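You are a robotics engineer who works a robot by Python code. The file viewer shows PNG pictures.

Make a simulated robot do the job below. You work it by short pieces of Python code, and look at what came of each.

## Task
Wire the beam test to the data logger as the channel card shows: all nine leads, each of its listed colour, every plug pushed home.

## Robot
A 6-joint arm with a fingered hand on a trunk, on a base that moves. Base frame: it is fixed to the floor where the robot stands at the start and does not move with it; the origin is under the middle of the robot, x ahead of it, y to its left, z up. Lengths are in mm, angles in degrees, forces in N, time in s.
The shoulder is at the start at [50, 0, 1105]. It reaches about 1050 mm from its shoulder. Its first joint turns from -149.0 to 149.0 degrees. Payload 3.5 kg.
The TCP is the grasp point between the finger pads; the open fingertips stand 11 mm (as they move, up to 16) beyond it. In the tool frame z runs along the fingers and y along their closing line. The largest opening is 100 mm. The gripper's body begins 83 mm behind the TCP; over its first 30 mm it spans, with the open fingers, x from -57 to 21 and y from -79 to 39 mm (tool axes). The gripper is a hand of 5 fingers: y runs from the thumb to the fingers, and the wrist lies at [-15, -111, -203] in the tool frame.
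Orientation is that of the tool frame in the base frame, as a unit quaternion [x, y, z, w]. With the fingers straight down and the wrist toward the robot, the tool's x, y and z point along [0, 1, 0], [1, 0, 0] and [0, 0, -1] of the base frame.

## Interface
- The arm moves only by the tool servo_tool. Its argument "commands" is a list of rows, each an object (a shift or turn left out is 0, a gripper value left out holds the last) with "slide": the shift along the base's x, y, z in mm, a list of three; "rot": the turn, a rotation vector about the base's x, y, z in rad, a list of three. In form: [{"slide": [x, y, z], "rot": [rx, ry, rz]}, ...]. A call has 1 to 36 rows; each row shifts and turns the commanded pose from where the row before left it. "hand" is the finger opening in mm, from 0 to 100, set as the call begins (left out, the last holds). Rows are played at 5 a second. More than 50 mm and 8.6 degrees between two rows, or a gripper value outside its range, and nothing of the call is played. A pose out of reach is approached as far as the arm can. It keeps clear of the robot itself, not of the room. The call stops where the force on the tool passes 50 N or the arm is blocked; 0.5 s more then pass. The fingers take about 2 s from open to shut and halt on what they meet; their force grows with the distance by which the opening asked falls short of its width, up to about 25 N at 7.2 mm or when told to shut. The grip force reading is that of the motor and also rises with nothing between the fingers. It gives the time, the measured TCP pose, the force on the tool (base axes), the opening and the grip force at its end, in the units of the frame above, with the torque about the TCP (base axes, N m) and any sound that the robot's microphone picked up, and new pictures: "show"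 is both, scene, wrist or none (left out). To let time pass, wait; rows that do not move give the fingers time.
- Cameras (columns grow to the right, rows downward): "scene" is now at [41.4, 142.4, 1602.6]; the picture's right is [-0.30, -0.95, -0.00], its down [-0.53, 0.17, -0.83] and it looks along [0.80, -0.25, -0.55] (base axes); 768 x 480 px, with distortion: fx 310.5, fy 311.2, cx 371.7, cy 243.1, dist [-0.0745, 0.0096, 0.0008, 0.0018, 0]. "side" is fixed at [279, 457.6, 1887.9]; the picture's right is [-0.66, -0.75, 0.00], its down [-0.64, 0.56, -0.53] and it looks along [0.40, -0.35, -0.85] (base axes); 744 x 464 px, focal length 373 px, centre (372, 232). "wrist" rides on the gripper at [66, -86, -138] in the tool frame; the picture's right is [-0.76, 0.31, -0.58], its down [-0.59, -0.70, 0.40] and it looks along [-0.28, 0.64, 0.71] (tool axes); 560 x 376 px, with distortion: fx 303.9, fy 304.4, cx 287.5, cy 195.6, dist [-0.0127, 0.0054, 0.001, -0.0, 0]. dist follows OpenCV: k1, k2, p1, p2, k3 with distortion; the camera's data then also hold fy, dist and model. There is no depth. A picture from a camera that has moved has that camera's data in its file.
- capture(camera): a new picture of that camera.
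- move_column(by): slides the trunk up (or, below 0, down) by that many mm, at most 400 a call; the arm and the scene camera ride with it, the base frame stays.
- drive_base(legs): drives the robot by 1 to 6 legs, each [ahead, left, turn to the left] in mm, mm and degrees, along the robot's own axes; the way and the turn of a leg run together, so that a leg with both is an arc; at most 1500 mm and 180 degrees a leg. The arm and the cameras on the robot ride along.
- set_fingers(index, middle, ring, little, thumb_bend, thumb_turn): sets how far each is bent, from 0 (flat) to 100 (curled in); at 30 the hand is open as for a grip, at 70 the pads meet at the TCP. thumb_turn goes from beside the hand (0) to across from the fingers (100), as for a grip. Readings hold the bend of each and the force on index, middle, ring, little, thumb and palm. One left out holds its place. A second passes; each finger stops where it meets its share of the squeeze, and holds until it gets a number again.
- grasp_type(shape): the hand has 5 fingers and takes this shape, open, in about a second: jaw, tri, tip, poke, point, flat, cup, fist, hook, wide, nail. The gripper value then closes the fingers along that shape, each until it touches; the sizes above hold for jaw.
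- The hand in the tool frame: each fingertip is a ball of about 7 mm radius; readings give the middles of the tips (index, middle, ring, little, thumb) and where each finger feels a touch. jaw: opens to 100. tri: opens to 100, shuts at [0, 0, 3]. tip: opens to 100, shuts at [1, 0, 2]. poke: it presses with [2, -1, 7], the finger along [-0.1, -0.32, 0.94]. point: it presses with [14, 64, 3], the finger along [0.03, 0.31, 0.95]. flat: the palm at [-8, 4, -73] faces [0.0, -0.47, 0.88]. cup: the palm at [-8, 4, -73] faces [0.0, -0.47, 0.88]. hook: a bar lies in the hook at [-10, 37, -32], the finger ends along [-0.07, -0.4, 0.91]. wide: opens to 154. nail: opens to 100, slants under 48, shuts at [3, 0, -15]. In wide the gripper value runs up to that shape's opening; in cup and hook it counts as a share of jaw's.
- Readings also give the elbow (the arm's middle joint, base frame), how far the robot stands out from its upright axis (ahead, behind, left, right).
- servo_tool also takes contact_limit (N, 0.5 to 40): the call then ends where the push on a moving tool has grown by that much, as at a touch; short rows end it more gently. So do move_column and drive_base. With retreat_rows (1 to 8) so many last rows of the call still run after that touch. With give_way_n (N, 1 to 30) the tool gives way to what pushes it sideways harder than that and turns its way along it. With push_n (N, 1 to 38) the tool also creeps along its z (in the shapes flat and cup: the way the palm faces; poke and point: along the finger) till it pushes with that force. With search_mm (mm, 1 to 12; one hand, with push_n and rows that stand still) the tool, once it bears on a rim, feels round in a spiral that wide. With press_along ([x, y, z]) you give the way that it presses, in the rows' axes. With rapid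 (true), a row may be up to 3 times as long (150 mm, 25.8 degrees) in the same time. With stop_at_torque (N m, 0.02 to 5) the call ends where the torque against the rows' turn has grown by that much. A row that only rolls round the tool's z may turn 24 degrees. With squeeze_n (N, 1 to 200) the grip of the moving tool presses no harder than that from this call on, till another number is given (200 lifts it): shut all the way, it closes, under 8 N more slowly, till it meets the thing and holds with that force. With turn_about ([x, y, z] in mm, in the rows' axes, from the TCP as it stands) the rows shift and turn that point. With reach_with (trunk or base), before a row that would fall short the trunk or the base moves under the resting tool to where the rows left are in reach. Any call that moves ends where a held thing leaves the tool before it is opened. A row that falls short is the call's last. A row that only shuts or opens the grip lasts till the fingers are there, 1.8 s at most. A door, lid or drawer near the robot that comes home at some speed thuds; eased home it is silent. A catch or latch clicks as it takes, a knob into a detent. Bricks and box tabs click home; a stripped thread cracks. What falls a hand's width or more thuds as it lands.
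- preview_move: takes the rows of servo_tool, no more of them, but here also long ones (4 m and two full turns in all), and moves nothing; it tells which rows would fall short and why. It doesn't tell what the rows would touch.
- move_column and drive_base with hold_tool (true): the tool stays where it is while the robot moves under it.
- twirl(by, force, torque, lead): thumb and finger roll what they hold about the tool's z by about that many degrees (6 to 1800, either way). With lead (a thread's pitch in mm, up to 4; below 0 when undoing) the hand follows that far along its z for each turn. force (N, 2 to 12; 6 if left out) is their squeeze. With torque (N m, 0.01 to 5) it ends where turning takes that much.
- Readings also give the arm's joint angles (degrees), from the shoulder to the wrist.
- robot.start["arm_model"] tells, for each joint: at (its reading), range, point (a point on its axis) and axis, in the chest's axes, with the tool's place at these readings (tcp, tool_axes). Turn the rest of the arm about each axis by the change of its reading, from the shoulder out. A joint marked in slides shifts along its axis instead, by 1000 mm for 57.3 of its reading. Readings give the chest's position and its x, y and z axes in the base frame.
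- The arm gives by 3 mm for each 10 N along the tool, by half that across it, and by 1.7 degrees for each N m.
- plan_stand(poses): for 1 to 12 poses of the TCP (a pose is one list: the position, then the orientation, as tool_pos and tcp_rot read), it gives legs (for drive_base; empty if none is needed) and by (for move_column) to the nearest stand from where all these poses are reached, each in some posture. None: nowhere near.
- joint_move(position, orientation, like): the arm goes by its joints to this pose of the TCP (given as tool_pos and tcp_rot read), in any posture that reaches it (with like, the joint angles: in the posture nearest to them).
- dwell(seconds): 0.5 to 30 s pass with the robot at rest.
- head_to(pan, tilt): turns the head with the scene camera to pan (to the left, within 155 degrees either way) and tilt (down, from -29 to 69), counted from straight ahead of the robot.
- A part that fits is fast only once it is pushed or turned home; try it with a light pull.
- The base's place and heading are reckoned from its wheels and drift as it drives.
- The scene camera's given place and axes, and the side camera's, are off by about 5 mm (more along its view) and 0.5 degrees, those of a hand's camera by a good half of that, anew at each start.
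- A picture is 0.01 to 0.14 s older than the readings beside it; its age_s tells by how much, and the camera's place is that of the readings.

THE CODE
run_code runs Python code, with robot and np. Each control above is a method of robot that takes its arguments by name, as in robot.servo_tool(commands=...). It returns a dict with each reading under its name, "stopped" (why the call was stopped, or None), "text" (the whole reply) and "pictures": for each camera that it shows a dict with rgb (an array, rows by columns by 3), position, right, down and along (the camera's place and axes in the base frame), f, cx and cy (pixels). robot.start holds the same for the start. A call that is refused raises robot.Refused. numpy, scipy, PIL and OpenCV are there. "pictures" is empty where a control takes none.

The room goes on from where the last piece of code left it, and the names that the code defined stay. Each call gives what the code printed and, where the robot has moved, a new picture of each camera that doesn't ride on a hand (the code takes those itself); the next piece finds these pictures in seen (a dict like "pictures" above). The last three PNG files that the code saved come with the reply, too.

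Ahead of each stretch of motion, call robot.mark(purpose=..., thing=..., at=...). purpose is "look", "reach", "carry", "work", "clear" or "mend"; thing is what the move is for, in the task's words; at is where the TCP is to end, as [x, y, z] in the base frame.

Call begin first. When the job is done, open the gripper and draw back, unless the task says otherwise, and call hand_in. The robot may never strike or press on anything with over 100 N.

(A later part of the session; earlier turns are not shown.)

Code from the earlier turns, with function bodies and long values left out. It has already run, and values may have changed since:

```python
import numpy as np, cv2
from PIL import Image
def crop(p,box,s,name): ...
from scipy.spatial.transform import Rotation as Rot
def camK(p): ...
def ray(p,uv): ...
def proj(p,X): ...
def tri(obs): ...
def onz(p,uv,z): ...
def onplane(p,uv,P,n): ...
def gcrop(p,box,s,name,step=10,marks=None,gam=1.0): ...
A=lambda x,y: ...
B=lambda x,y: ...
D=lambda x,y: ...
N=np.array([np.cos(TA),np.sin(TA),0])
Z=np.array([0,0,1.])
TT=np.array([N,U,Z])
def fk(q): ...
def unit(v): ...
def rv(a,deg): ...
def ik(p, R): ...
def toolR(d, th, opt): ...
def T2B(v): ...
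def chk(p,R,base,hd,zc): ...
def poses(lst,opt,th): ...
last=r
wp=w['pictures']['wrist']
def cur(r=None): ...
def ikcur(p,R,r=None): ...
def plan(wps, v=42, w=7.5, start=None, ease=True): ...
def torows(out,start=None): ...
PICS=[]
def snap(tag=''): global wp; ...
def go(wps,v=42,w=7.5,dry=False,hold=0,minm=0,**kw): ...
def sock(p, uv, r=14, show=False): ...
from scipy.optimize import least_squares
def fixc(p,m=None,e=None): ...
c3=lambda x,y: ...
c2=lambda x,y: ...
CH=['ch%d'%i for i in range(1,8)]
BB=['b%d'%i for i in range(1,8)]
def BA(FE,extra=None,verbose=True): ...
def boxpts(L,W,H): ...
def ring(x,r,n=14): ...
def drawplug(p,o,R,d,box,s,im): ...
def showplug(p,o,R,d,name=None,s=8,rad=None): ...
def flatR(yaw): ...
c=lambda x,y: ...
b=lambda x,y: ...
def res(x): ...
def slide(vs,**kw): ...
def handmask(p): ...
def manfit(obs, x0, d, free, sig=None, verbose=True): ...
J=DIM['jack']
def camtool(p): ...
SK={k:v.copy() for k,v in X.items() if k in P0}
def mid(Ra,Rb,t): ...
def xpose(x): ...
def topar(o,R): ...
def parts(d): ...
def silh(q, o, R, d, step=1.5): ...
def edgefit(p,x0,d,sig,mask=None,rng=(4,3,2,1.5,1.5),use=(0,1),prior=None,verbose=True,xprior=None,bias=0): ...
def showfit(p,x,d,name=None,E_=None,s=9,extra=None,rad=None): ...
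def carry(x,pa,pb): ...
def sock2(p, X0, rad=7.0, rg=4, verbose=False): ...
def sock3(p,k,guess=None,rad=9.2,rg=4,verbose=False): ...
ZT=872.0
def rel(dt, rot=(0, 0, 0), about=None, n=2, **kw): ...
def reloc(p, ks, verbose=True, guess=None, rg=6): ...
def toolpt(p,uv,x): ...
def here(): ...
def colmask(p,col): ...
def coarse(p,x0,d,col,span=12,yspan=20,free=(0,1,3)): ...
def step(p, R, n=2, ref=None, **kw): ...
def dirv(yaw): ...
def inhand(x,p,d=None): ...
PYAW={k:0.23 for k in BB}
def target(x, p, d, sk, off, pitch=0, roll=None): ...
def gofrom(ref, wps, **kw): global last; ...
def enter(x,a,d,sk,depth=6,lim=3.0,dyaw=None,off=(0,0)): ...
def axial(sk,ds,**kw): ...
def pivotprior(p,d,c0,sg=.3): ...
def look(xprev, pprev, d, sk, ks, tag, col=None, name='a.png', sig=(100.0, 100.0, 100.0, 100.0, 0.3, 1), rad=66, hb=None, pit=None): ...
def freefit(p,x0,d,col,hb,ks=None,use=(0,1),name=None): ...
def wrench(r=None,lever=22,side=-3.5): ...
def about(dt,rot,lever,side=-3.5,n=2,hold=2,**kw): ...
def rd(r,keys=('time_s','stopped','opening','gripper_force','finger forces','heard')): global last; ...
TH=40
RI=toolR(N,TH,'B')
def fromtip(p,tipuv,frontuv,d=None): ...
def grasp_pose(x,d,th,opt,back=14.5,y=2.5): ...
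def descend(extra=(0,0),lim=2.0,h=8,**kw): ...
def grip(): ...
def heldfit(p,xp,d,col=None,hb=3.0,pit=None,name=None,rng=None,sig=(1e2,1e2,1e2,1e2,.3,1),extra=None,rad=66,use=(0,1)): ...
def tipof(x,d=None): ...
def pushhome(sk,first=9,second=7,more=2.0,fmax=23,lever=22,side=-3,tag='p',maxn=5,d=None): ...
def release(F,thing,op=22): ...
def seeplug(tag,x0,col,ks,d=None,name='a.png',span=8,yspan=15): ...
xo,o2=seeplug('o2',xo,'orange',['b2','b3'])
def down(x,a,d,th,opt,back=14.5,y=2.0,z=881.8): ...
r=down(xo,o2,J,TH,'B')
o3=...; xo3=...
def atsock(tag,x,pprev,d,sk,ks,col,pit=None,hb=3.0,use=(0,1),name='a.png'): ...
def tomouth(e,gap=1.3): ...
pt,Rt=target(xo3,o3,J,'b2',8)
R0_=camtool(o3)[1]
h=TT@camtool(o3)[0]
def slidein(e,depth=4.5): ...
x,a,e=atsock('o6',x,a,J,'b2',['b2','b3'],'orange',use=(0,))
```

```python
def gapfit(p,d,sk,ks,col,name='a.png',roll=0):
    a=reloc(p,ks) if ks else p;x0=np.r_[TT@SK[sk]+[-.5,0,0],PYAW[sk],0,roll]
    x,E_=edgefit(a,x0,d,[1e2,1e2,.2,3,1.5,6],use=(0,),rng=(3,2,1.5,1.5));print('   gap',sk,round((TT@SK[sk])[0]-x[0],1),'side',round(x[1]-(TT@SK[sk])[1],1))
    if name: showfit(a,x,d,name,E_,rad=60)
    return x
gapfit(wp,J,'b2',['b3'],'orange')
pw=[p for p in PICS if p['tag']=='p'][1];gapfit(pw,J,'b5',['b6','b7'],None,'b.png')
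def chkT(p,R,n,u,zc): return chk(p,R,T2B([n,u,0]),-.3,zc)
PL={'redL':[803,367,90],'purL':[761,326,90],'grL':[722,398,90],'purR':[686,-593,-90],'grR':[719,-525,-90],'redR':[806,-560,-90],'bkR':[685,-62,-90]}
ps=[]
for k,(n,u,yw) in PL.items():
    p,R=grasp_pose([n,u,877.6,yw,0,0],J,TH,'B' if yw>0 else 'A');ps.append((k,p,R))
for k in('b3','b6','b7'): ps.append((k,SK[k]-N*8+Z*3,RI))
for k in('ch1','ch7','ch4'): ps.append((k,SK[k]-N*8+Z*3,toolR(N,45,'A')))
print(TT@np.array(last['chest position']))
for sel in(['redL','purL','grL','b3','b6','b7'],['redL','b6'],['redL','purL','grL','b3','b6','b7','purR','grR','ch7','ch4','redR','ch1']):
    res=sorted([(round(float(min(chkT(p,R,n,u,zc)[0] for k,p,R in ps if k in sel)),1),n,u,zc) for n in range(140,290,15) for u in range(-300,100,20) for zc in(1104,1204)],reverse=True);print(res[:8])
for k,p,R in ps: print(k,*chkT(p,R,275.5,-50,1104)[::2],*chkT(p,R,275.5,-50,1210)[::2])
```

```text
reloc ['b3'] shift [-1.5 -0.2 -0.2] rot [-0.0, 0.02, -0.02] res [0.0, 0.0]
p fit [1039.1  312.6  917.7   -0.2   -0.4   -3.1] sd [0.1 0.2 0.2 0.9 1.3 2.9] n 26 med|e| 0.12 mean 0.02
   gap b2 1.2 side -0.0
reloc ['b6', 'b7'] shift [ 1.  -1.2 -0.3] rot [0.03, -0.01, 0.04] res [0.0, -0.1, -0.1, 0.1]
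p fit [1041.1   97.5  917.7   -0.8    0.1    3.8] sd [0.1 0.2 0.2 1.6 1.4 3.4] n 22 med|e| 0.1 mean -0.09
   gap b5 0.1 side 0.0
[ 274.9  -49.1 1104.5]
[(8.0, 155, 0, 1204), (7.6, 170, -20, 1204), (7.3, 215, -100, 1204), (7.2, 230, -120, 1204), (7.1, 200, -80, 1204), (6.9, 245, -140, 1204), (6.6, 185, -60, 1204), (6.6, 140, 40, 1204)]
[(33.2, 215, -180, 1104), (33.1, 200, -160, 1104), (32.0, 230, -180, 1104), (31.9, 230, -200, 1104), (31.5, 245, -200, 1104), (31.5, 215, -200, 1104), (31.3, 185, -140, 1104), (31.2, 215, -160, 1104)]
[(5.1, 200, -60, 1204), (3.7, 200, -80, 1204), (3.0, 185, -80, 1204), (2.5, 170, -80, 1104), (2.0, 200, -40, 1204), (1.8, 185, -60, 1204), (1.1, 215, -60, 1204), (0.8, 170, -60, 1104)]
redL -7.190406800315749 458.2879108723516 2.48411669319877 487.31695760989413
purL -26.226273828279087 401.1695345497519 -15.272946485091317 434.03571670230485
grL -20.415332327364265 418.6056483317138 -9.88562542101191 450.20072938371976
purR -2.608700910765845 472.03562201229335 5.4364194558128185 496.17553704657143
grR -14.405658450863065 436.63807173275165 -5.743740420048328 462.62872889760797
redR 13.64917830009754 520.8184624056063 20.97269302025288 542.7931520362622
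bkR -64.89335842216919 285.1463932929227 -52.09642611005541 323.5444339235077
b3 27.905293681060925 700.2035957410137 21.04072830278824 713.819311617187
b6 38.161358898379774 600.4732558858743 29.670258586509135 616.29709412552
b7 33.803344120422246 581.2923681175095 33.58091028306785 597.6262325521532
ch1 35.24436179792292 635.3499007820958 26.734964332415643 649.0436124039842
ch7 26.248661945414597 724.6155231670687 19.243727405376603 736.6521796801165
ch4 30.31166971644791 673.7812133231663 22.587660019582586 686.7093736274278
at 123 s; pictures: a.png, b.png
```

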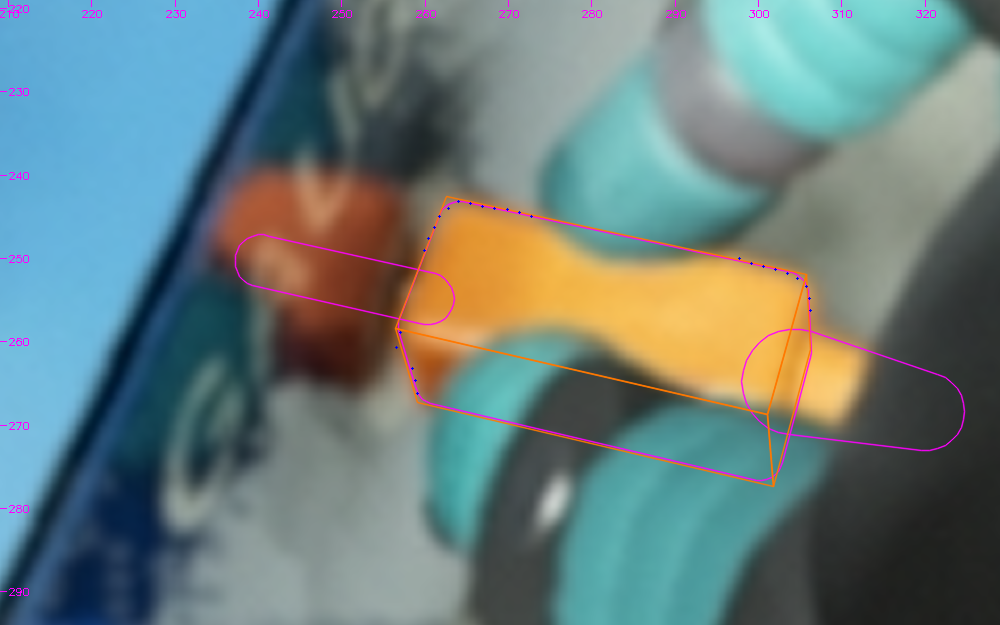

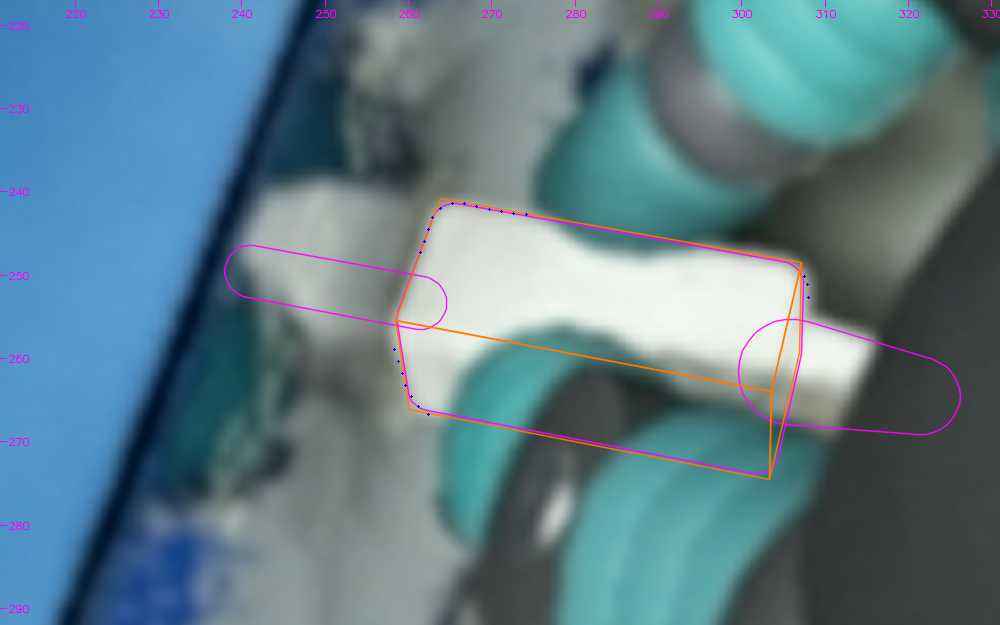

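```python
r=slide([[1.7,0,.3],[1.7,0,0],[0,0,0]]);F,C=wrench()
gapfit(snap('o7'),J,'b2',['b3'],'orange')
release(F,'orange lead, left plug')
r=robot.move_column(by=100);rd(r)
robot.mark(purpose='reach',thing='red lead, left plug',at=list(T2B([802,351,896])))
r=robot.drive_base(legs=[[-19,-91,0]]);rd(r);print(r['robot x, y, heading'],TT@np.array(r['chest position']),here())
a=snap('d1');gcrop(a,(0,0,560,376),2,'b.png',50,marks=proj(fixc(a),[SK[k] for k in BB+CH]))
```

```text
time_s:124.2 | opening:5.0 | gripper_force:24.8 | finger forces:[24.6, 0.0, 0.0, 0.0, 23.4, 0.0]
   table [1027.3  315.8  921.4] F [-12.5  -0.9   1. ] M [0.004, 0.02, -0.04]
   F [-12.5  -0.9   1. ] couple at mouth [10.  4. 24.]
reloc ['b3'] shift [-0.8 -1.1  0.7] rot [-0.03, 0.0, -0.02] res [0.0, -0.0]
o7 fit [1040.3  312.7  917.7    0.8   -0.7   -2.2] sd [0.1 0.2 0.2 1.  1.4 3.2] n 24 med|e| 0.14 mean -0.04
   gap b2 0.0 side 0.1
time_s:125.5 | opening:24.5 | gripper_force:0.1 | finger forces:[0.0, 0.0, 0.1, 0.0, 0.0, 0.0]
   table [1026.6  316.4  920.7] F [ 0.7 -0.2  0. ] M [0.01, -0.002, -0.02]
time_s:127.3 | opening:22.6 | gripper_force:0.0 | finger forces:[0.0, 0.0, 0.0, 0.0, 0.0, 0.1]
time_s:128.8 | opening:22.6 | gripper_force:0.1 | finger forces:[0.0, 0.0, 0.0, 0.0, 0.0, 0.1]
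[260.9, -92.2, -0.0] [ 239.8 -135.2 1206.4] [ 988.9  229.8 1021.4]
at 129 s; pictures: scene, side, a.png, b.png
```

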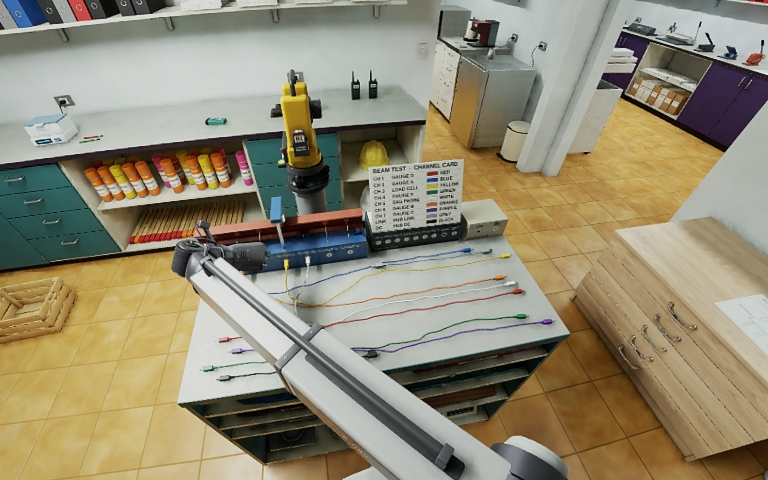

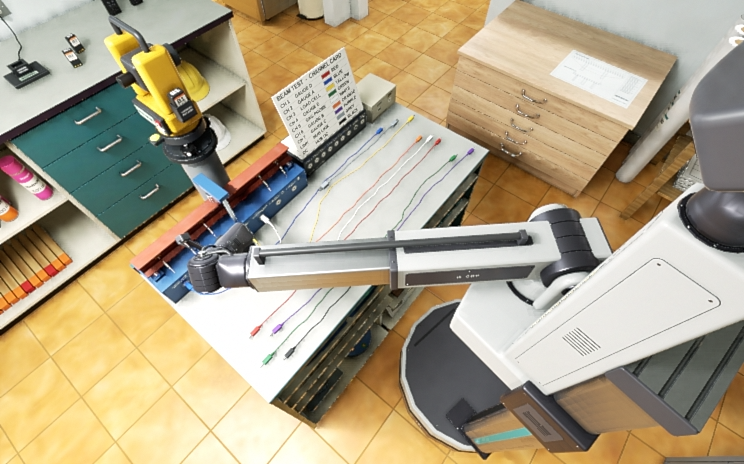

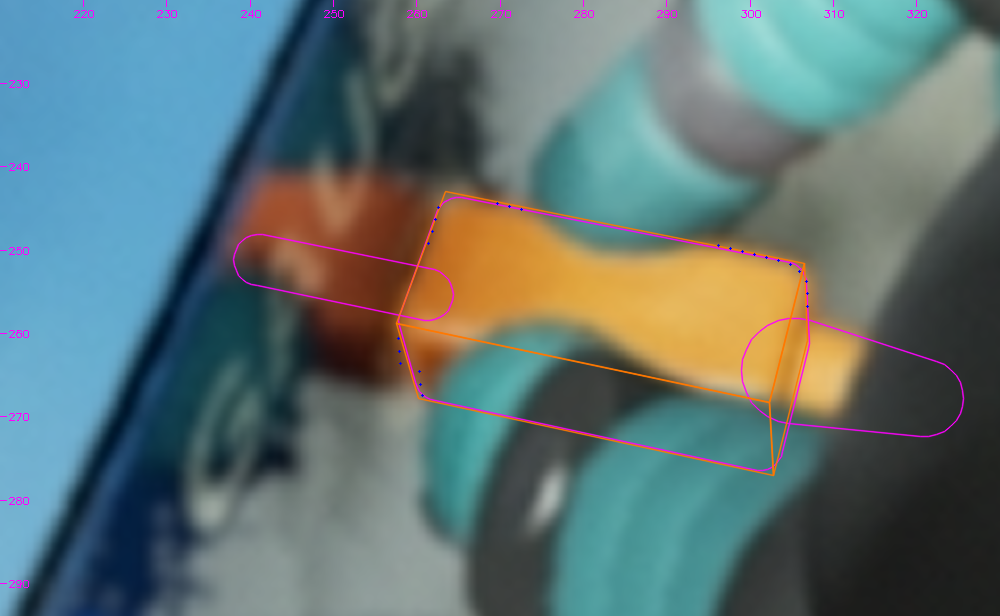

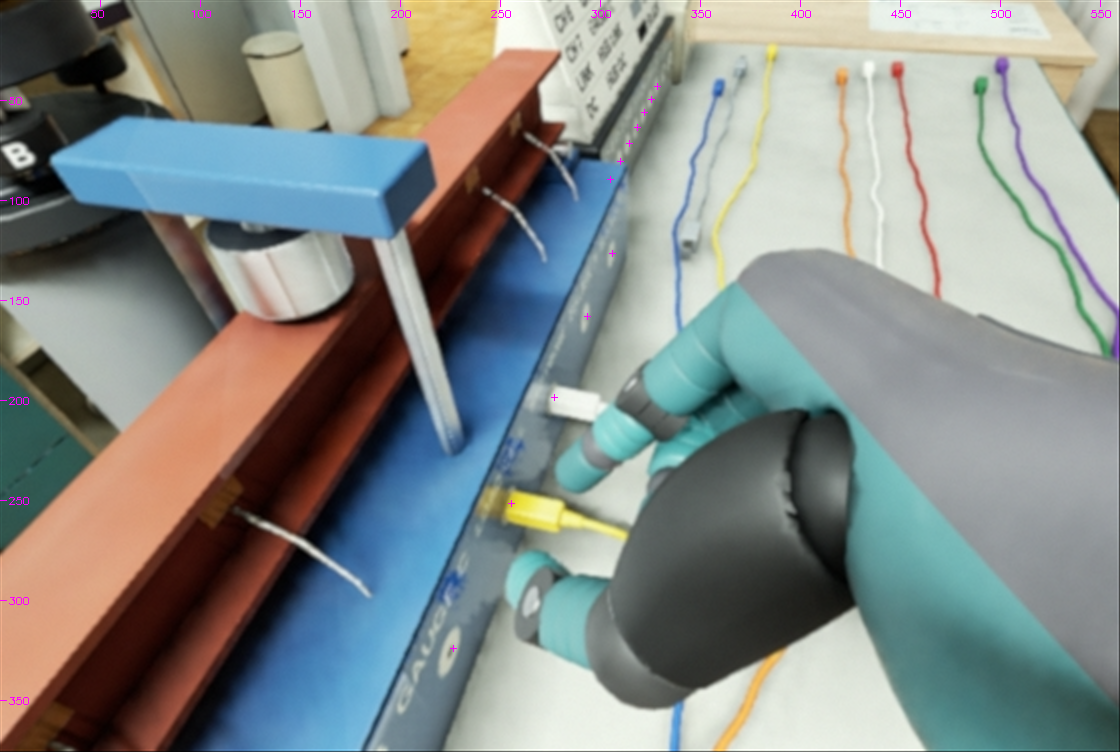

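```python
def remap(items,sig=(8,8,1,.4)):
    # items: reloc'd-or-raw pictures with socket observations [(raw pic, {k:uv})]; moves the map
    c0=np.mean([SK[k] for _,o in items for k in o],0)
    def tr(v,P): return c0+(np.array(P)-c0)@rv(Z,v[3]).T+v[:3]
    def f(v):
        out=[v[:4]/np.array(sig)]
        for i,(p,o) in enumerate(items):
            e=v[4+6*i:10+6*i];out+=[(proj(fixc(p,None,e),tr(v,[SK[k] for k in o]))-np.array(list(o.values()))).ravel()/.2,e/np.array([.9,.9,.6,.06,.06,.06])]
        return np.concatenate(out)
    s=least_squares(f,np.zeros(4+6*len(items)),loss='cauchy',f_scale=2);v=s.x
    for k in SK: SK[k]=tr(v,SK[k])
    for k in PYAW: PYAW[k]+=v[3]
    print('remap',TT@v[:3],round(v[3],2),'cost',round(s.cost,1))
d1=wp;d1r=reloc(d1,['b3','b6','b7'],guess={'b3':(224.5,326),'b6':(291.5,158),'b7':(304.5,127)},rg=3)
remap([(d1,d1r['obs'])])
xr=np.array([803-2,367,ZT+5.6,90,0,0]);pg,Rg=grasp_pose(xr,J,TH,'B');h=here();Rc=cur()[1]
go([(pg+T2B([40,-45,70]),mid(Rc,Rg,.75)),(pg+Z*15,Rg)])
xr,r1=seeplug('r1',xr,'red',['b3'])
gcrop(r1,(0,0,560,376),2,'b.png',50,marks=proj(fixc(r1),[SK[k] for k in BB]))
```

```text
reloc ['b3', 'b6', 'b7'] shift [-0.9 -1.4 -0.1] rot [-0.04, 0.02, 0.02] res [0.0, -0.0, 0.0, -0.0, -0.0, -0.0]
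remap [ 0.9  1.4 -0.1] -0.05 cost 0.0
time_s:132.6 | opening:22.5 | gripper_force:0.1 | finger forces:[0.0, 0.1, 0.1, 0.1, 0.0, 0.0]
   table [799.7 348.1 897.7] err [ 1.2 -2.5  0.7] [-0.3  0.2 -0.2] F [0.2 0.3 0. ]
reloc ['b3'] shift [0.8 1.4 1.3] rot [0.02, -0.05, 0.05] res [-0.0, -0.0]
r1 fit [805.6 369.8 877.6  90.5  -0.    0. ] sd [0.1 0.1 0.  0.3 0.  0. ] n 70 med|e| 0.28 mean -0.22
   centre in tool [-7.5  4.7 20.2] tcp [801.1 349.3 897.9]
at 133 s; pictures: scene, side, a.png, b.png
```

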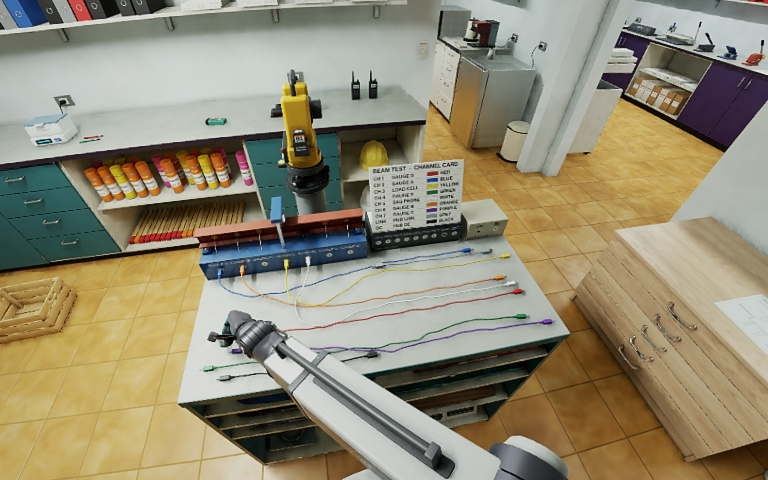

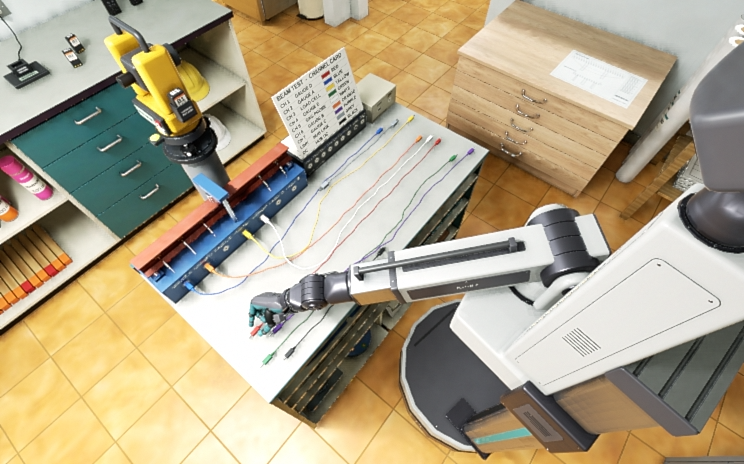

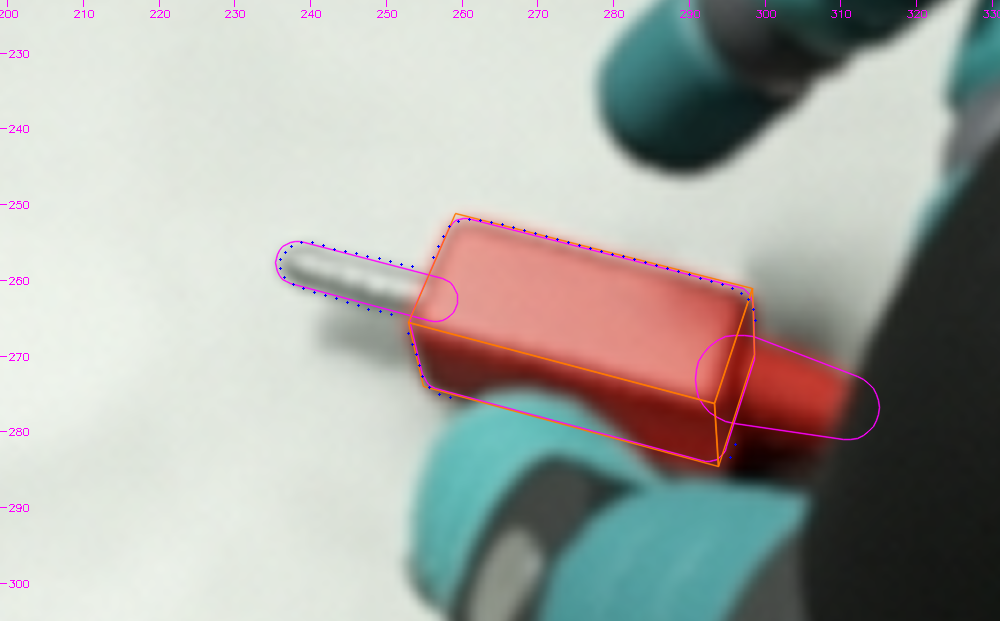

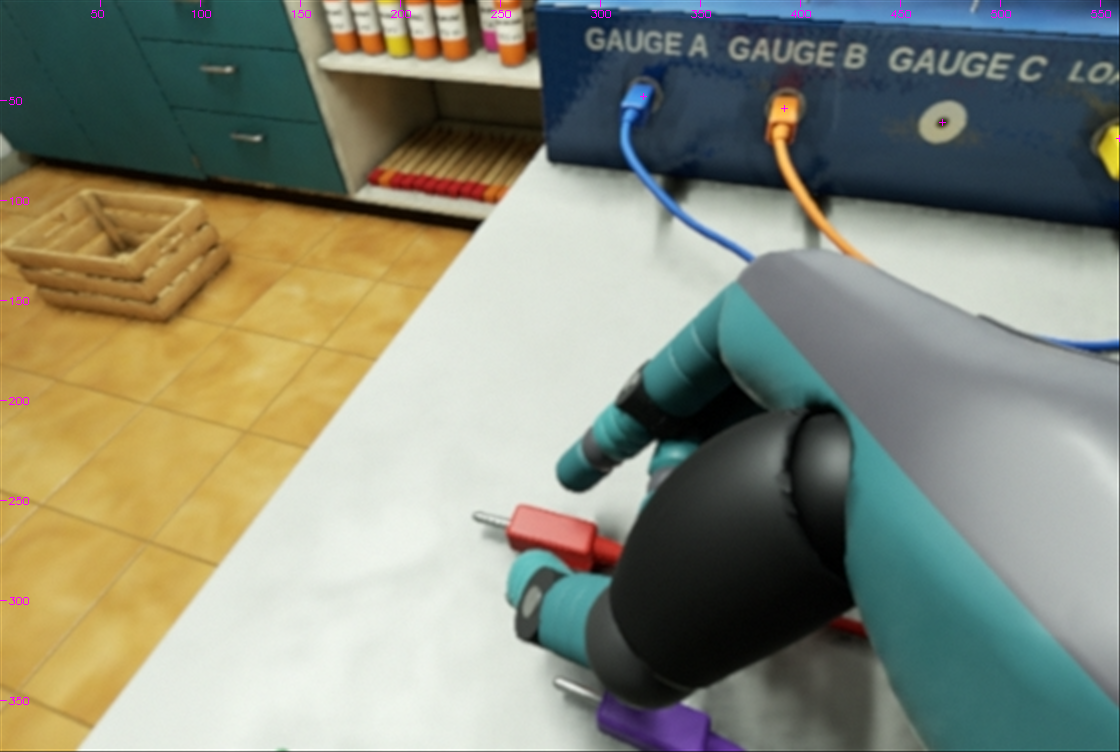

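```python
r=down(xr,r1,J,TH,'B')
assert not r['stopped']
grip()
r2=reloc(snap('r2'),['b3']);xr2=heldfit(r2,xr,J,'red',name='b.png')
assert min(last['finger forces'][0],last['finger forces'][4])>6
pt,Rt=target(xr2,r2,J,'b6',9);R0_=camtool(r2)[1];h=TT@camtool(r2)[0]
robot.mark(purpose='carry',thing='red lead, left plug to GAUGE D',at=list(pt))
gofrom(r2,[(T2B(h+[1,0,16]),R0_),(T2B([850,315,960]),mid(R0_,Rt,.35)),(T2B([935,170,1000]),mid(R0_,Rt,.8)),(pt+T2B([-22,12,24]),Rt),(pt,Rt)],v=42,w=7.5)
x,a,e=atsock('r3',xr2,r2,J,'b6',['b6','b7'],'red',pit=.7,name='c.png')
robot.mark(purpose='work',thing='red plug into GAUGE D',at=list(pt+N*22))
tomouth(e)
x,a,e=atsock('r4',x,a,J,'b6',['b6','b7'],'red')
```

```text
time_s:134.1 | opening:22.5 | gripper_force:0.0 | finger forces:[0.0, 0.1, 0.1, 0.0, 3.7, 0.0]
   moved [  2.7   4.  -16.1] F [-0.  -0.8  4.4] [None, None, None, None, [-4.1, -17.6, 10.6]]
time_s:135.8 | opening:17.3 | gripper_force:11.1 | finger forces:[9.5, 0.0, 0.0, 0.0, 10.7, 0.0]
   table [801.1 354.  879.8] F [-0.9 -0.2  1.1] M [0.045, 0.022, 0.0]
[2.5, 14.4, 3.0] [1.8, -8.1, 1.4] [[1.4, 9.7, 3.2], None, None, None, [1.1, -2.9, 3.5]]
reloc ['b3'] shift [0.4 0.4 1.1] rot [0.0, -0.04, 0.02] res [-0.0, -0.0]
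r2 fit [804.5 369.  878.7  93.8  -0.1   0. ] sd [0.1 0.1 0.1 0.3 0.3 1. ] n 57 med|e| 0.25 mean -0.19
   centre in tool [-0.9  3.2  3.2] tcp [802.1 354.4 881.7]
time_s:139.6 | opening:14.3 | gripper_force:11.7 | finger forces:[18.4, 0.1, 0.0, 0.0, 18.4, 0.0]
   table [1005.    29.1  920.2] err [ 0.6 -1.2 -0.4] [-0.3  0.2  0.2] F [ 0.2  0.5 -0.4]
reloc ['b6', 'b7'] shift [0.8 0.3 0.2] rot [0.0, -0.01, 0.02] res [0.0, 0.0, -0.0, -0.0]
r3 fit [1019.9   27.2  918.    -6.6    0.6   -0.2] sd [0.1 0.1 0.1 0.4 0.3 1. ] n 47 med|e| 0.23 mean 0.01
   centre in tool [-0.2  1.9  3.8] tcp [1004.5   30.7  920.8]
   to socket [ 8.1  1.6 -0.5] tips [1.0, 11.8, 3.0] [3.7, -7.8, 2.4]
time_s:140.7 | opening:18.0 | gripper_force:10.9 | finger forces:[7.9, 0.0, 0.1, 0.0, 7.8, 0.0]
   table [1010.8   32.4  919.1] F [-0.2 -0.4  0.6] M [0.01, -0.002, 0.01]
reloc ['b6', 'b7'] shift [0.9 0.6 1.1] rot [0.01, -0.02, -0.03] res [-0.1, -0.0, 0.1, -0.0]
r4 fit [1025.6   29.9  916.6   -5.3    0.5   -0.1] sd [0.1 0.1 0.1 0.3 0.3 1. ] n 52 med|e| 0.22 mean -0.14
   centre in tool [-0.4  1.3  3.6] tcp [1010.5   32.5  919.5]
   to socket [ 2.4 -1.4  0.8] tips [1.1, 11.4, 1.5] [2.4, -10.2, 2.3]
at 141 s; pictures: scene, side, b.png, c.png, a.png
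```

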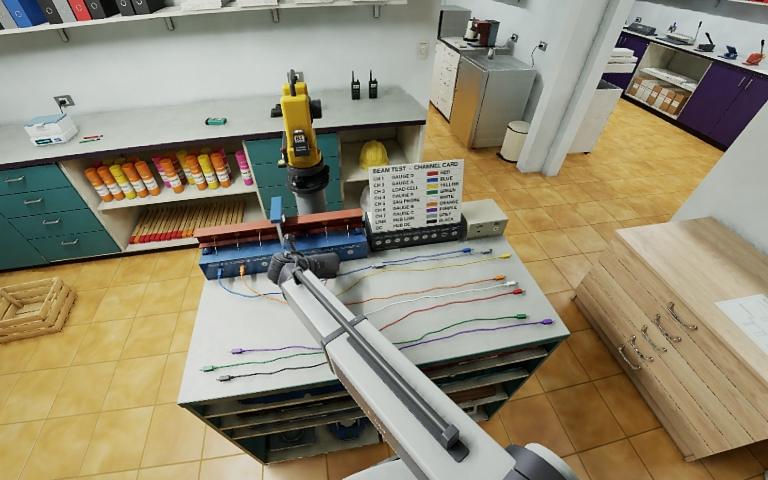

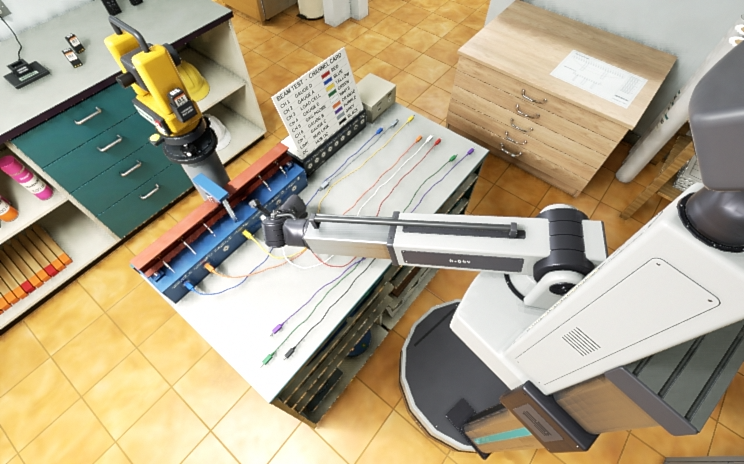

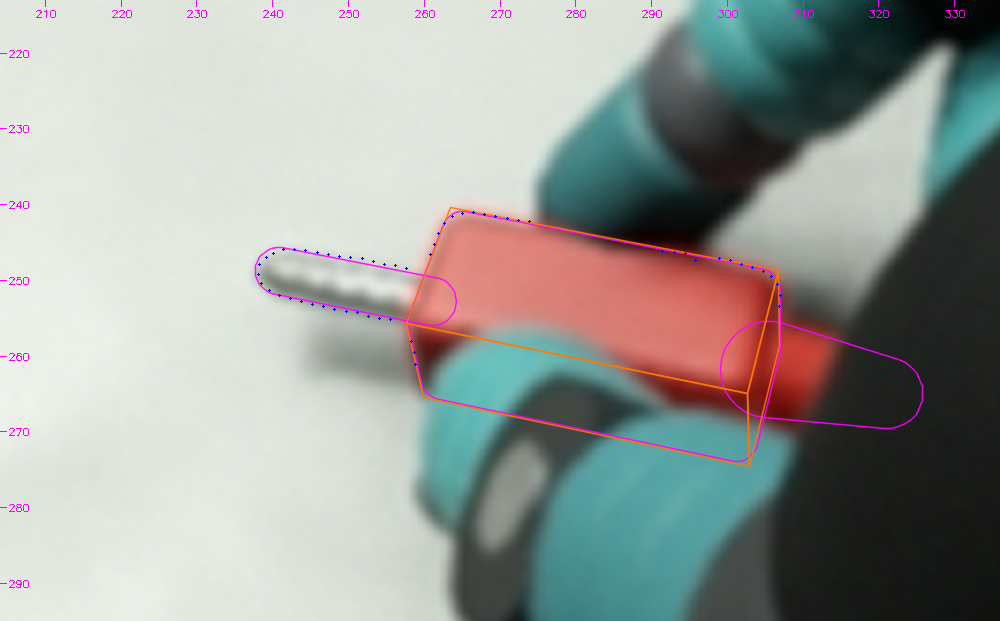

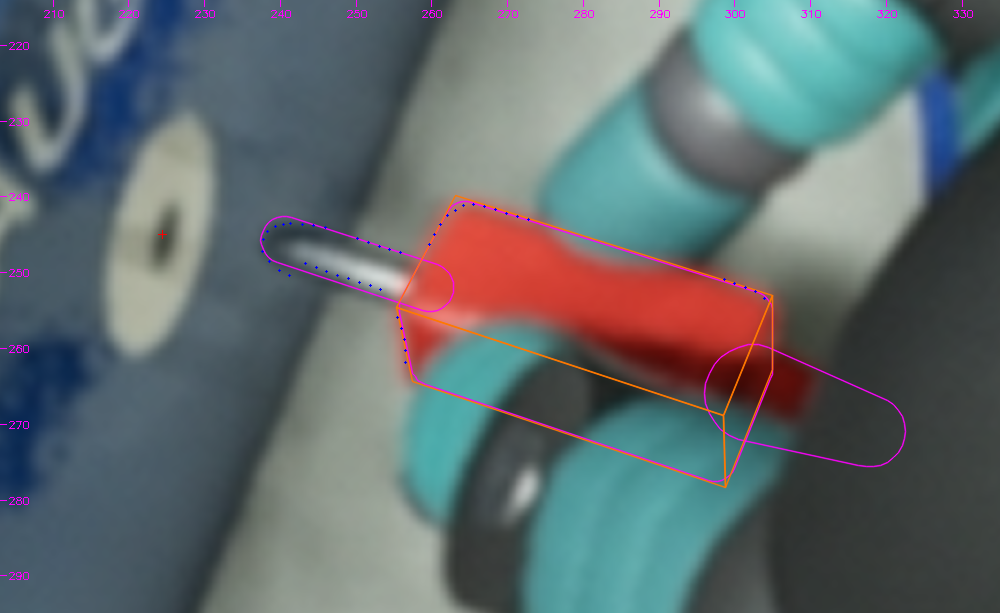

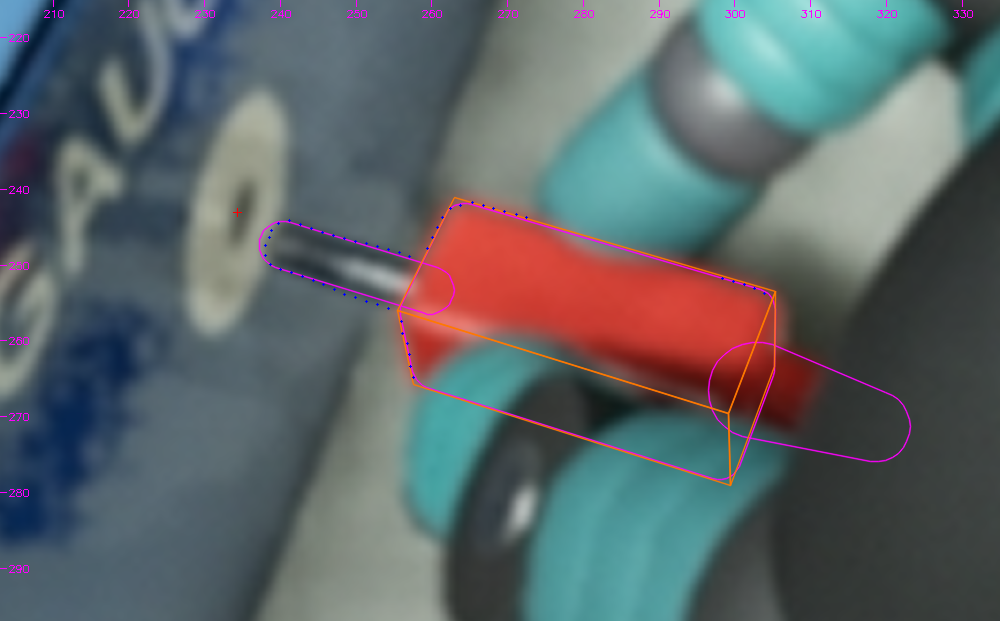

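```python
slide([[e[0]-.9,e[1],e[2]]])
x,a,e=atsock('r5',x,a,J,'b6',['b6','b7'],'red');gcrop(a,(210,220,320,280),9,'b.png',gam=.8)
```

```text
time_s:141.3 | opening:18.0 | gripper_force:11.1 | finger forces:[7.8, 0.0, 0.0, 0.1, 7.8, 0.0]
   table [1012.6   30.2  919.5] F [ 0.   0.6 -0.5] M [-0.013, -0.018, -0.01]
reloc ['b6', 'b7'] shift [ 0.4  0.4 -0.4] rot [0.01, -0.0, 0.02] res [0.0, -0.0, -0.0, 0.0]
r5 fit [1027.6   28.6  918.    -5.2    0.5    0.4] sd [0.1 0.1 0.1 0.4 0.3 1. ] n 51 med|e| 0.28 mean -0.11
   centre in tool [-0.3  1.3  3.7] tcp [1012.4   31.2  920.9]
   to socket [ 0.4 -0.2 -0.6] tips [1.1, 11.4, 1.5] [2.4, -10.2, 2.3]
at 142 s; pictures: scene, side, a.png, b.png
```

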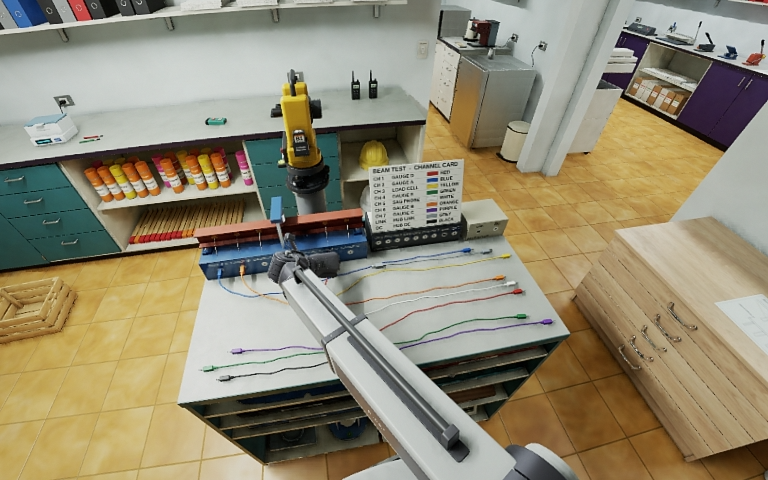

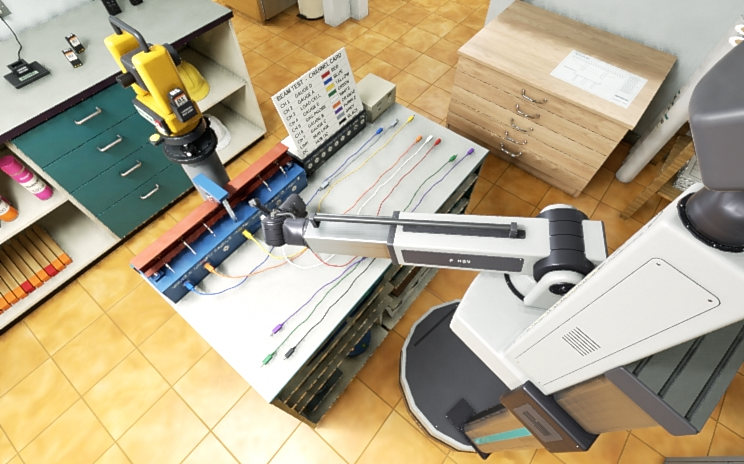

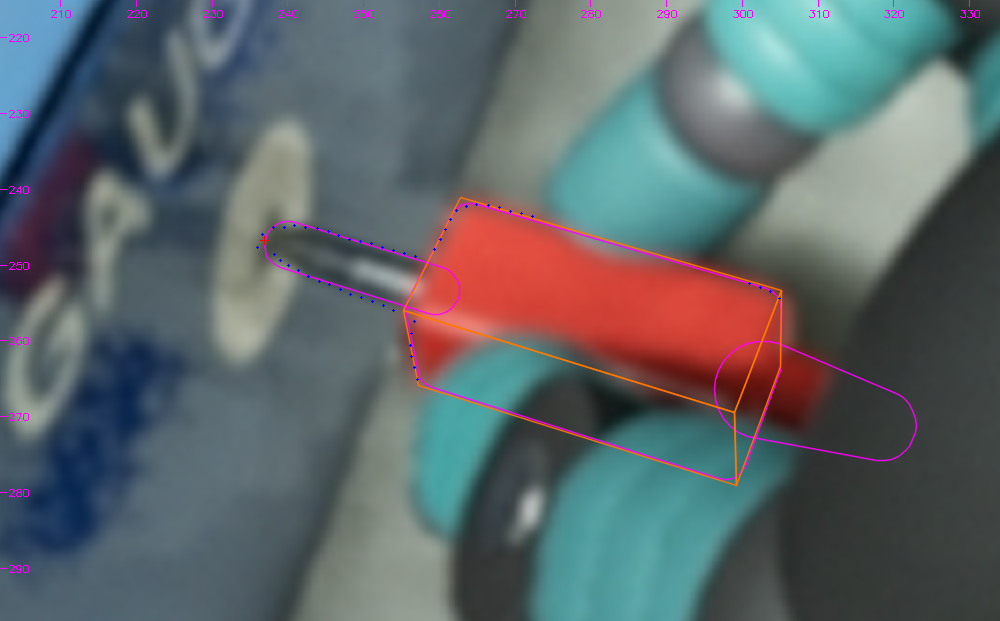

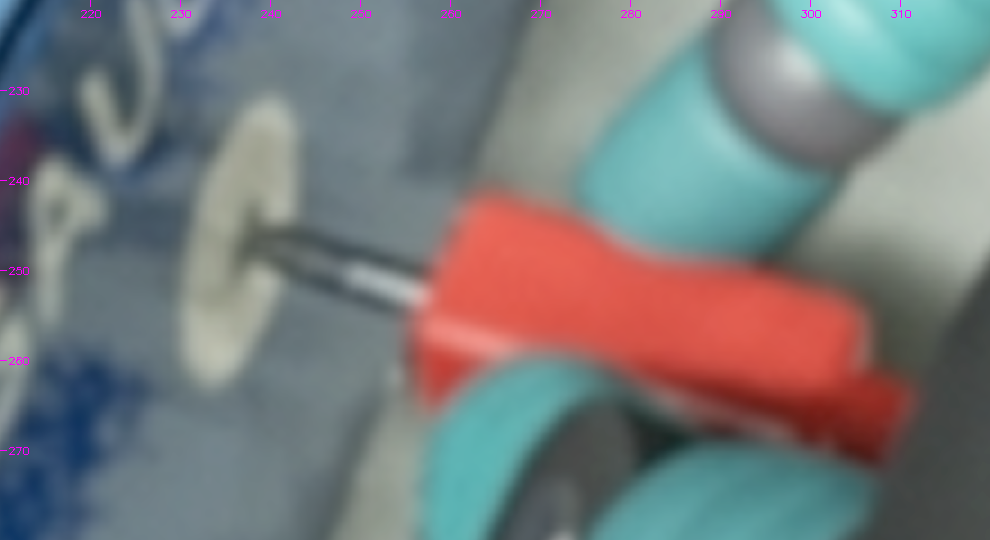

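```python
FP=(1e2,1e2,1e2,1e2,1e2,3)
for p,x0 in((r2,xr2),(a,x),(o3,xo3),(reloc([p for p in PICS if p['tag']=='o5'][0],['b3'],False),None)):
    col='red' if p['tag'][0]=='r' else 'orange'
    if x0 is None: x0=carry(xo3,o3,p)
    for use in((0,1),(0,1,2),(0,2)): heldfit(p,x0,J,col,sig=FP,use=use,name='a.png' if p is a and use==(0,1,2) else None)
```

```text
r2 fit [804.7 369.1 878.2  92.6  -2.2   0.7] sd [0.1 0.1 0.2 0.6 1.  2.7] n 58 med|e| 0.22 mean -0.16
   centre in tool [-0.8  3.2  3.2] tcp [802.1 354.4 881.7]
r2 fit [804.7 369.1 878.3  92.7  -2.2   0.1] sd [0.1 0.1 0.2 0.6 1.  2.5] n 62 med|e| 0.23 mean -0.15
   centre in tool [-0.8  3.2  3.2] tcp [802.1 354.4 881.7]
r2 fit [804.7 369.1 878.4  93.1  -1.3  -0.1] sd [0.4 0.1 0.6 1.6 2.6 2.6] n 34 med|e| 0.14 mean -0.06
   centre in tool [-0.8  3.3  3.2] tcp [802.1 354.4 881.7]
r5 fit [1027.6   29.   918.7   -3.6    3.4    2. ] sd [0.1 0.2 0.3 0.8 1.4 2.4] n 52 med|e| 0.27 mean -0.11
   centre in tool [-0.4  1.2  3.6] tcp [1012.4   31.2  920.9]
r5 fit [1027.6   29.   918.7   -3.6    3.4    2. ] sd [0.1 0.2 0.3 0.8 1.4 2.4] n 52 med|e| 0.27 mean -0.11
   centre in tool [-0.4  1.2  3.6] tcp [1012.4   31.2  920.9]
r5 fit [1027.5   29.   919.    -3.3    4.7    0.9] sd [0.1 0.4 0.7 1.9 3.2 2.7] n 23 med|e| 0.15 mean -0.03
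   centre in tool [-0.4  1.3  3.6] tcp [1012.4   31.2  920.9]
o3 fit [867.1 389.5 878.   90.3  -3.7   3.1] sd [0.1 0.1 0.2 0.5 0.9 2.2] n 63 med|e| 0.26 mean -0.22
   centre in tool [0.4 1.6 4.2] tcp [865.7 373.3 881.9]
o3 fit [867.2 389.5 877.9  90.4  -4.    2.2] sd [0.1 0.1 0.2 0.5 0.9 2.1] n 68 med|e| 0.26 mean -0.18
   centre in tool [0.4 1.7 4.2] tcp [865.7 373.3 881.9]
o3 fit [866.9 389.5 878.5  91.6  -1.7   1.1] sd [0.3 0.1 0.5 1.2 2.  2.3] n 41 med|e| 0.22 mean -0.05
   centre in tool [0.4 1.7 4.2] tcp [865.7 373.3 881.9]
o5 fit [1026.2  315.5  918.9   -2.     3.4    4. ] sd [0.1 0.2 0.3 0.7 1.1 2.3] n 64 med|e| 0.25 mean -0.18
   centre in tool [1.1 0.6 4.9] tcp [1009.   316.7  921.1]
o5 fit [1026.2  315.5  918.9   -2.     3.4    4.1] sd [0.1 0.2 0.3 0.6 1.1 2.2] n 69 med|e| 0.23 mean -0.1
   centre in tool [1.1 0.6 4.9] tcp [1009.   316.7  921.1]
o5 fit [1026.1  315.9  919.7   -0.2    6.9    2.4] sd [0.1 0.4 0.6 1.6 2.8 2.4] n 39 med|e| 0.12 mean -0.03
   centre in tool [1.1 0.6 4.9] tcp [1009.   316.7  921.1]
at 142 s; pictures: a.png
```

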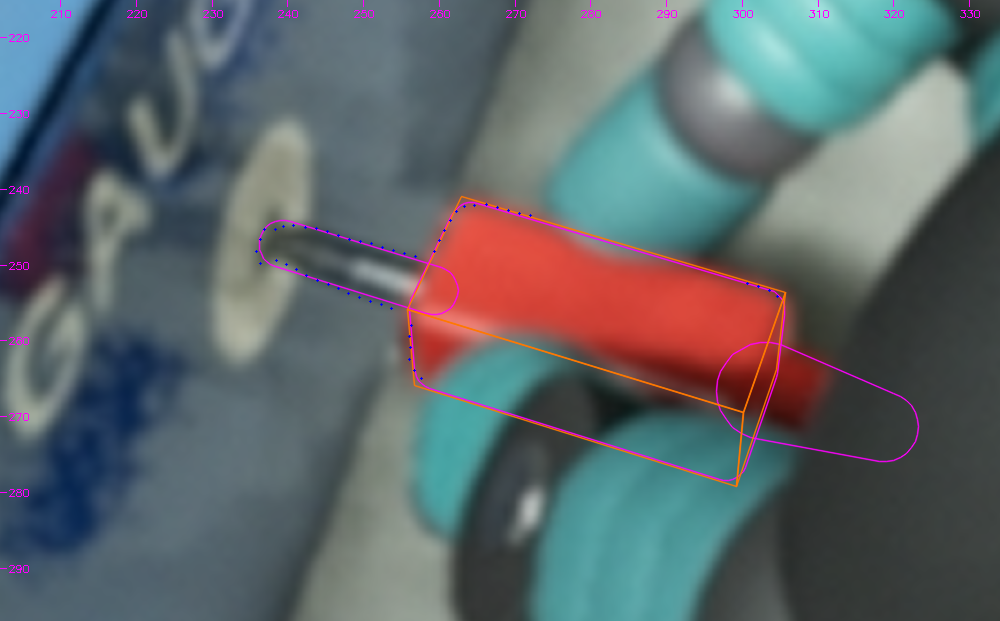

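```python
def pushhome(sk,first=9,second=8.5,more=2.0,fmax=23,lever=22,side=-3,tag='p',maxn=5,fend=12,name='b.png'):
    ims=[];snapd=False;steps=[first,second]+[more]*maxn;corr=np.zeros(3);ax=TT@dirv(PYAW[sk]);i=0
    while i<len(steps):
        s_=steps[i];i+=1;n=max(1,int(np.ceil(s_/2.4)))
        rows=[ax*s_/n+(corr if j==0 else 0) for j in range(n)]+[np.zeros(3)]
        r=robot.servo_tool(commands=[{'slide':[float(v) for v in T2B(q)]} for q in rows]);rd(r);F,C=wrench(r,lever-4,side)
        print('   tips',r['fingertips'][0],r['fingertips'][4])
        a=snap(tag);ims.append(gcrop(a,(215,220,335,300),4.5,None))
        if snapd: break
        if r.get('heard'):
            snapd=True
            if -F[0]>=fend-1: break
            steps=steps[:i]+[(fend+1+F[0])/1.5]
        if r['stopped'] or -F[0]>fmax: break
        corr=np.array([0,np.clip(F[1]-np.sign(side)*min(1,-F[0]/8),-4,4)*.25,np.clip(F[2],-4,4)*.25])
    while len(ims)%2: ims.append(ims[0]*0)
    Image.fromarray(np.vstack([np.hstack(ims[i:i+2]) for i in range(0,len(ims),2)])).save(name)
    return snapd,F
slidein(e+[0,-.2,-.3])
x,a,e=atsock('r6',x,a,J,'b6',['b6','b7'],'red',use=(0,));gcrop(a,(210,220,320,280),9,'c.png')
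if e[0]<-2.5 and np.hypot(e[1],e[2])<2.2:
    ok,F=pushhome('b6',maxn=3);print(ok,F);gapfit(wp,J,'b6',['b7'],'red')
```

```text
time_s:142.6 | opening:18.0 | gripper_force:10.8 | finger forces:[8.0, 0.0, 0.1, 0.0, 8.0, 0.0]
   table [1017.1   29.8  918.4] F [-1.3 -0.8  0. ] M [-0.021, -0.006, 0.01]
reloc ['b6', 'b7'] shift [-0.2  1.3  0.4] rot [-0.0, 0.0, -0.0] res [-0.0, 0.0, 0.0, -0.0]
r6 fit [1031.4   27.7  916.3   -5.1    0.5    0.7] sd [0.1 0.2 0.1 0.6 0.3 1. ] n 24 med|e| 0.12 mean -0.06
   centre in tool [-0.7  1.3  3.4] tcp [1016.7   30.3  919.2]
   to socket [-3.4  0.7  1.1] tips [1.1, 11.4, 1.5] [2.4, -10.2, 2.3]
time_s:143.7 | opening:14.8 | gripper_force:25.5 | finger forces:[21.6, 0.0, 0.0, 0.0, 20.5, 0.1]
   F [-8.1 -0.9  1.2] couple at mouth [30. 13. 11.]
   tips [1.4, 11.8, 3.1] [0.7, -8.4, 1.8]
time_s:144.8 | opening:14.5 | gripper_force:25.1 | finger forces:[22.6, 0.0, 0.0, 0.1, 19.7, 0.0] | heard:snap
   F [-13.7  -2.6   1.4] couple at mouth [-14.   9.   9.]
   tips [1.4, 11.8, 3.1] [0.6, -8.0, 1.9]
True [-13.7  -2.6   1.4]
reloc ['b7'] shift [ 0.5 -0.1  0.2] rot [-0.0, -0.01, 0.01] res [-0.0, -0.0]
p fit [1042.3   28.1  917.6    1.4   -0.5    1.1] sd [0.2 0.8 0.2 2.  1.4 5.8] n 13 med|e| 0.1 mean 0.03
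   gap b6 0.2 side 1.0
at 145 s; pictures: scene, side, c.png, b.png, a.png
```

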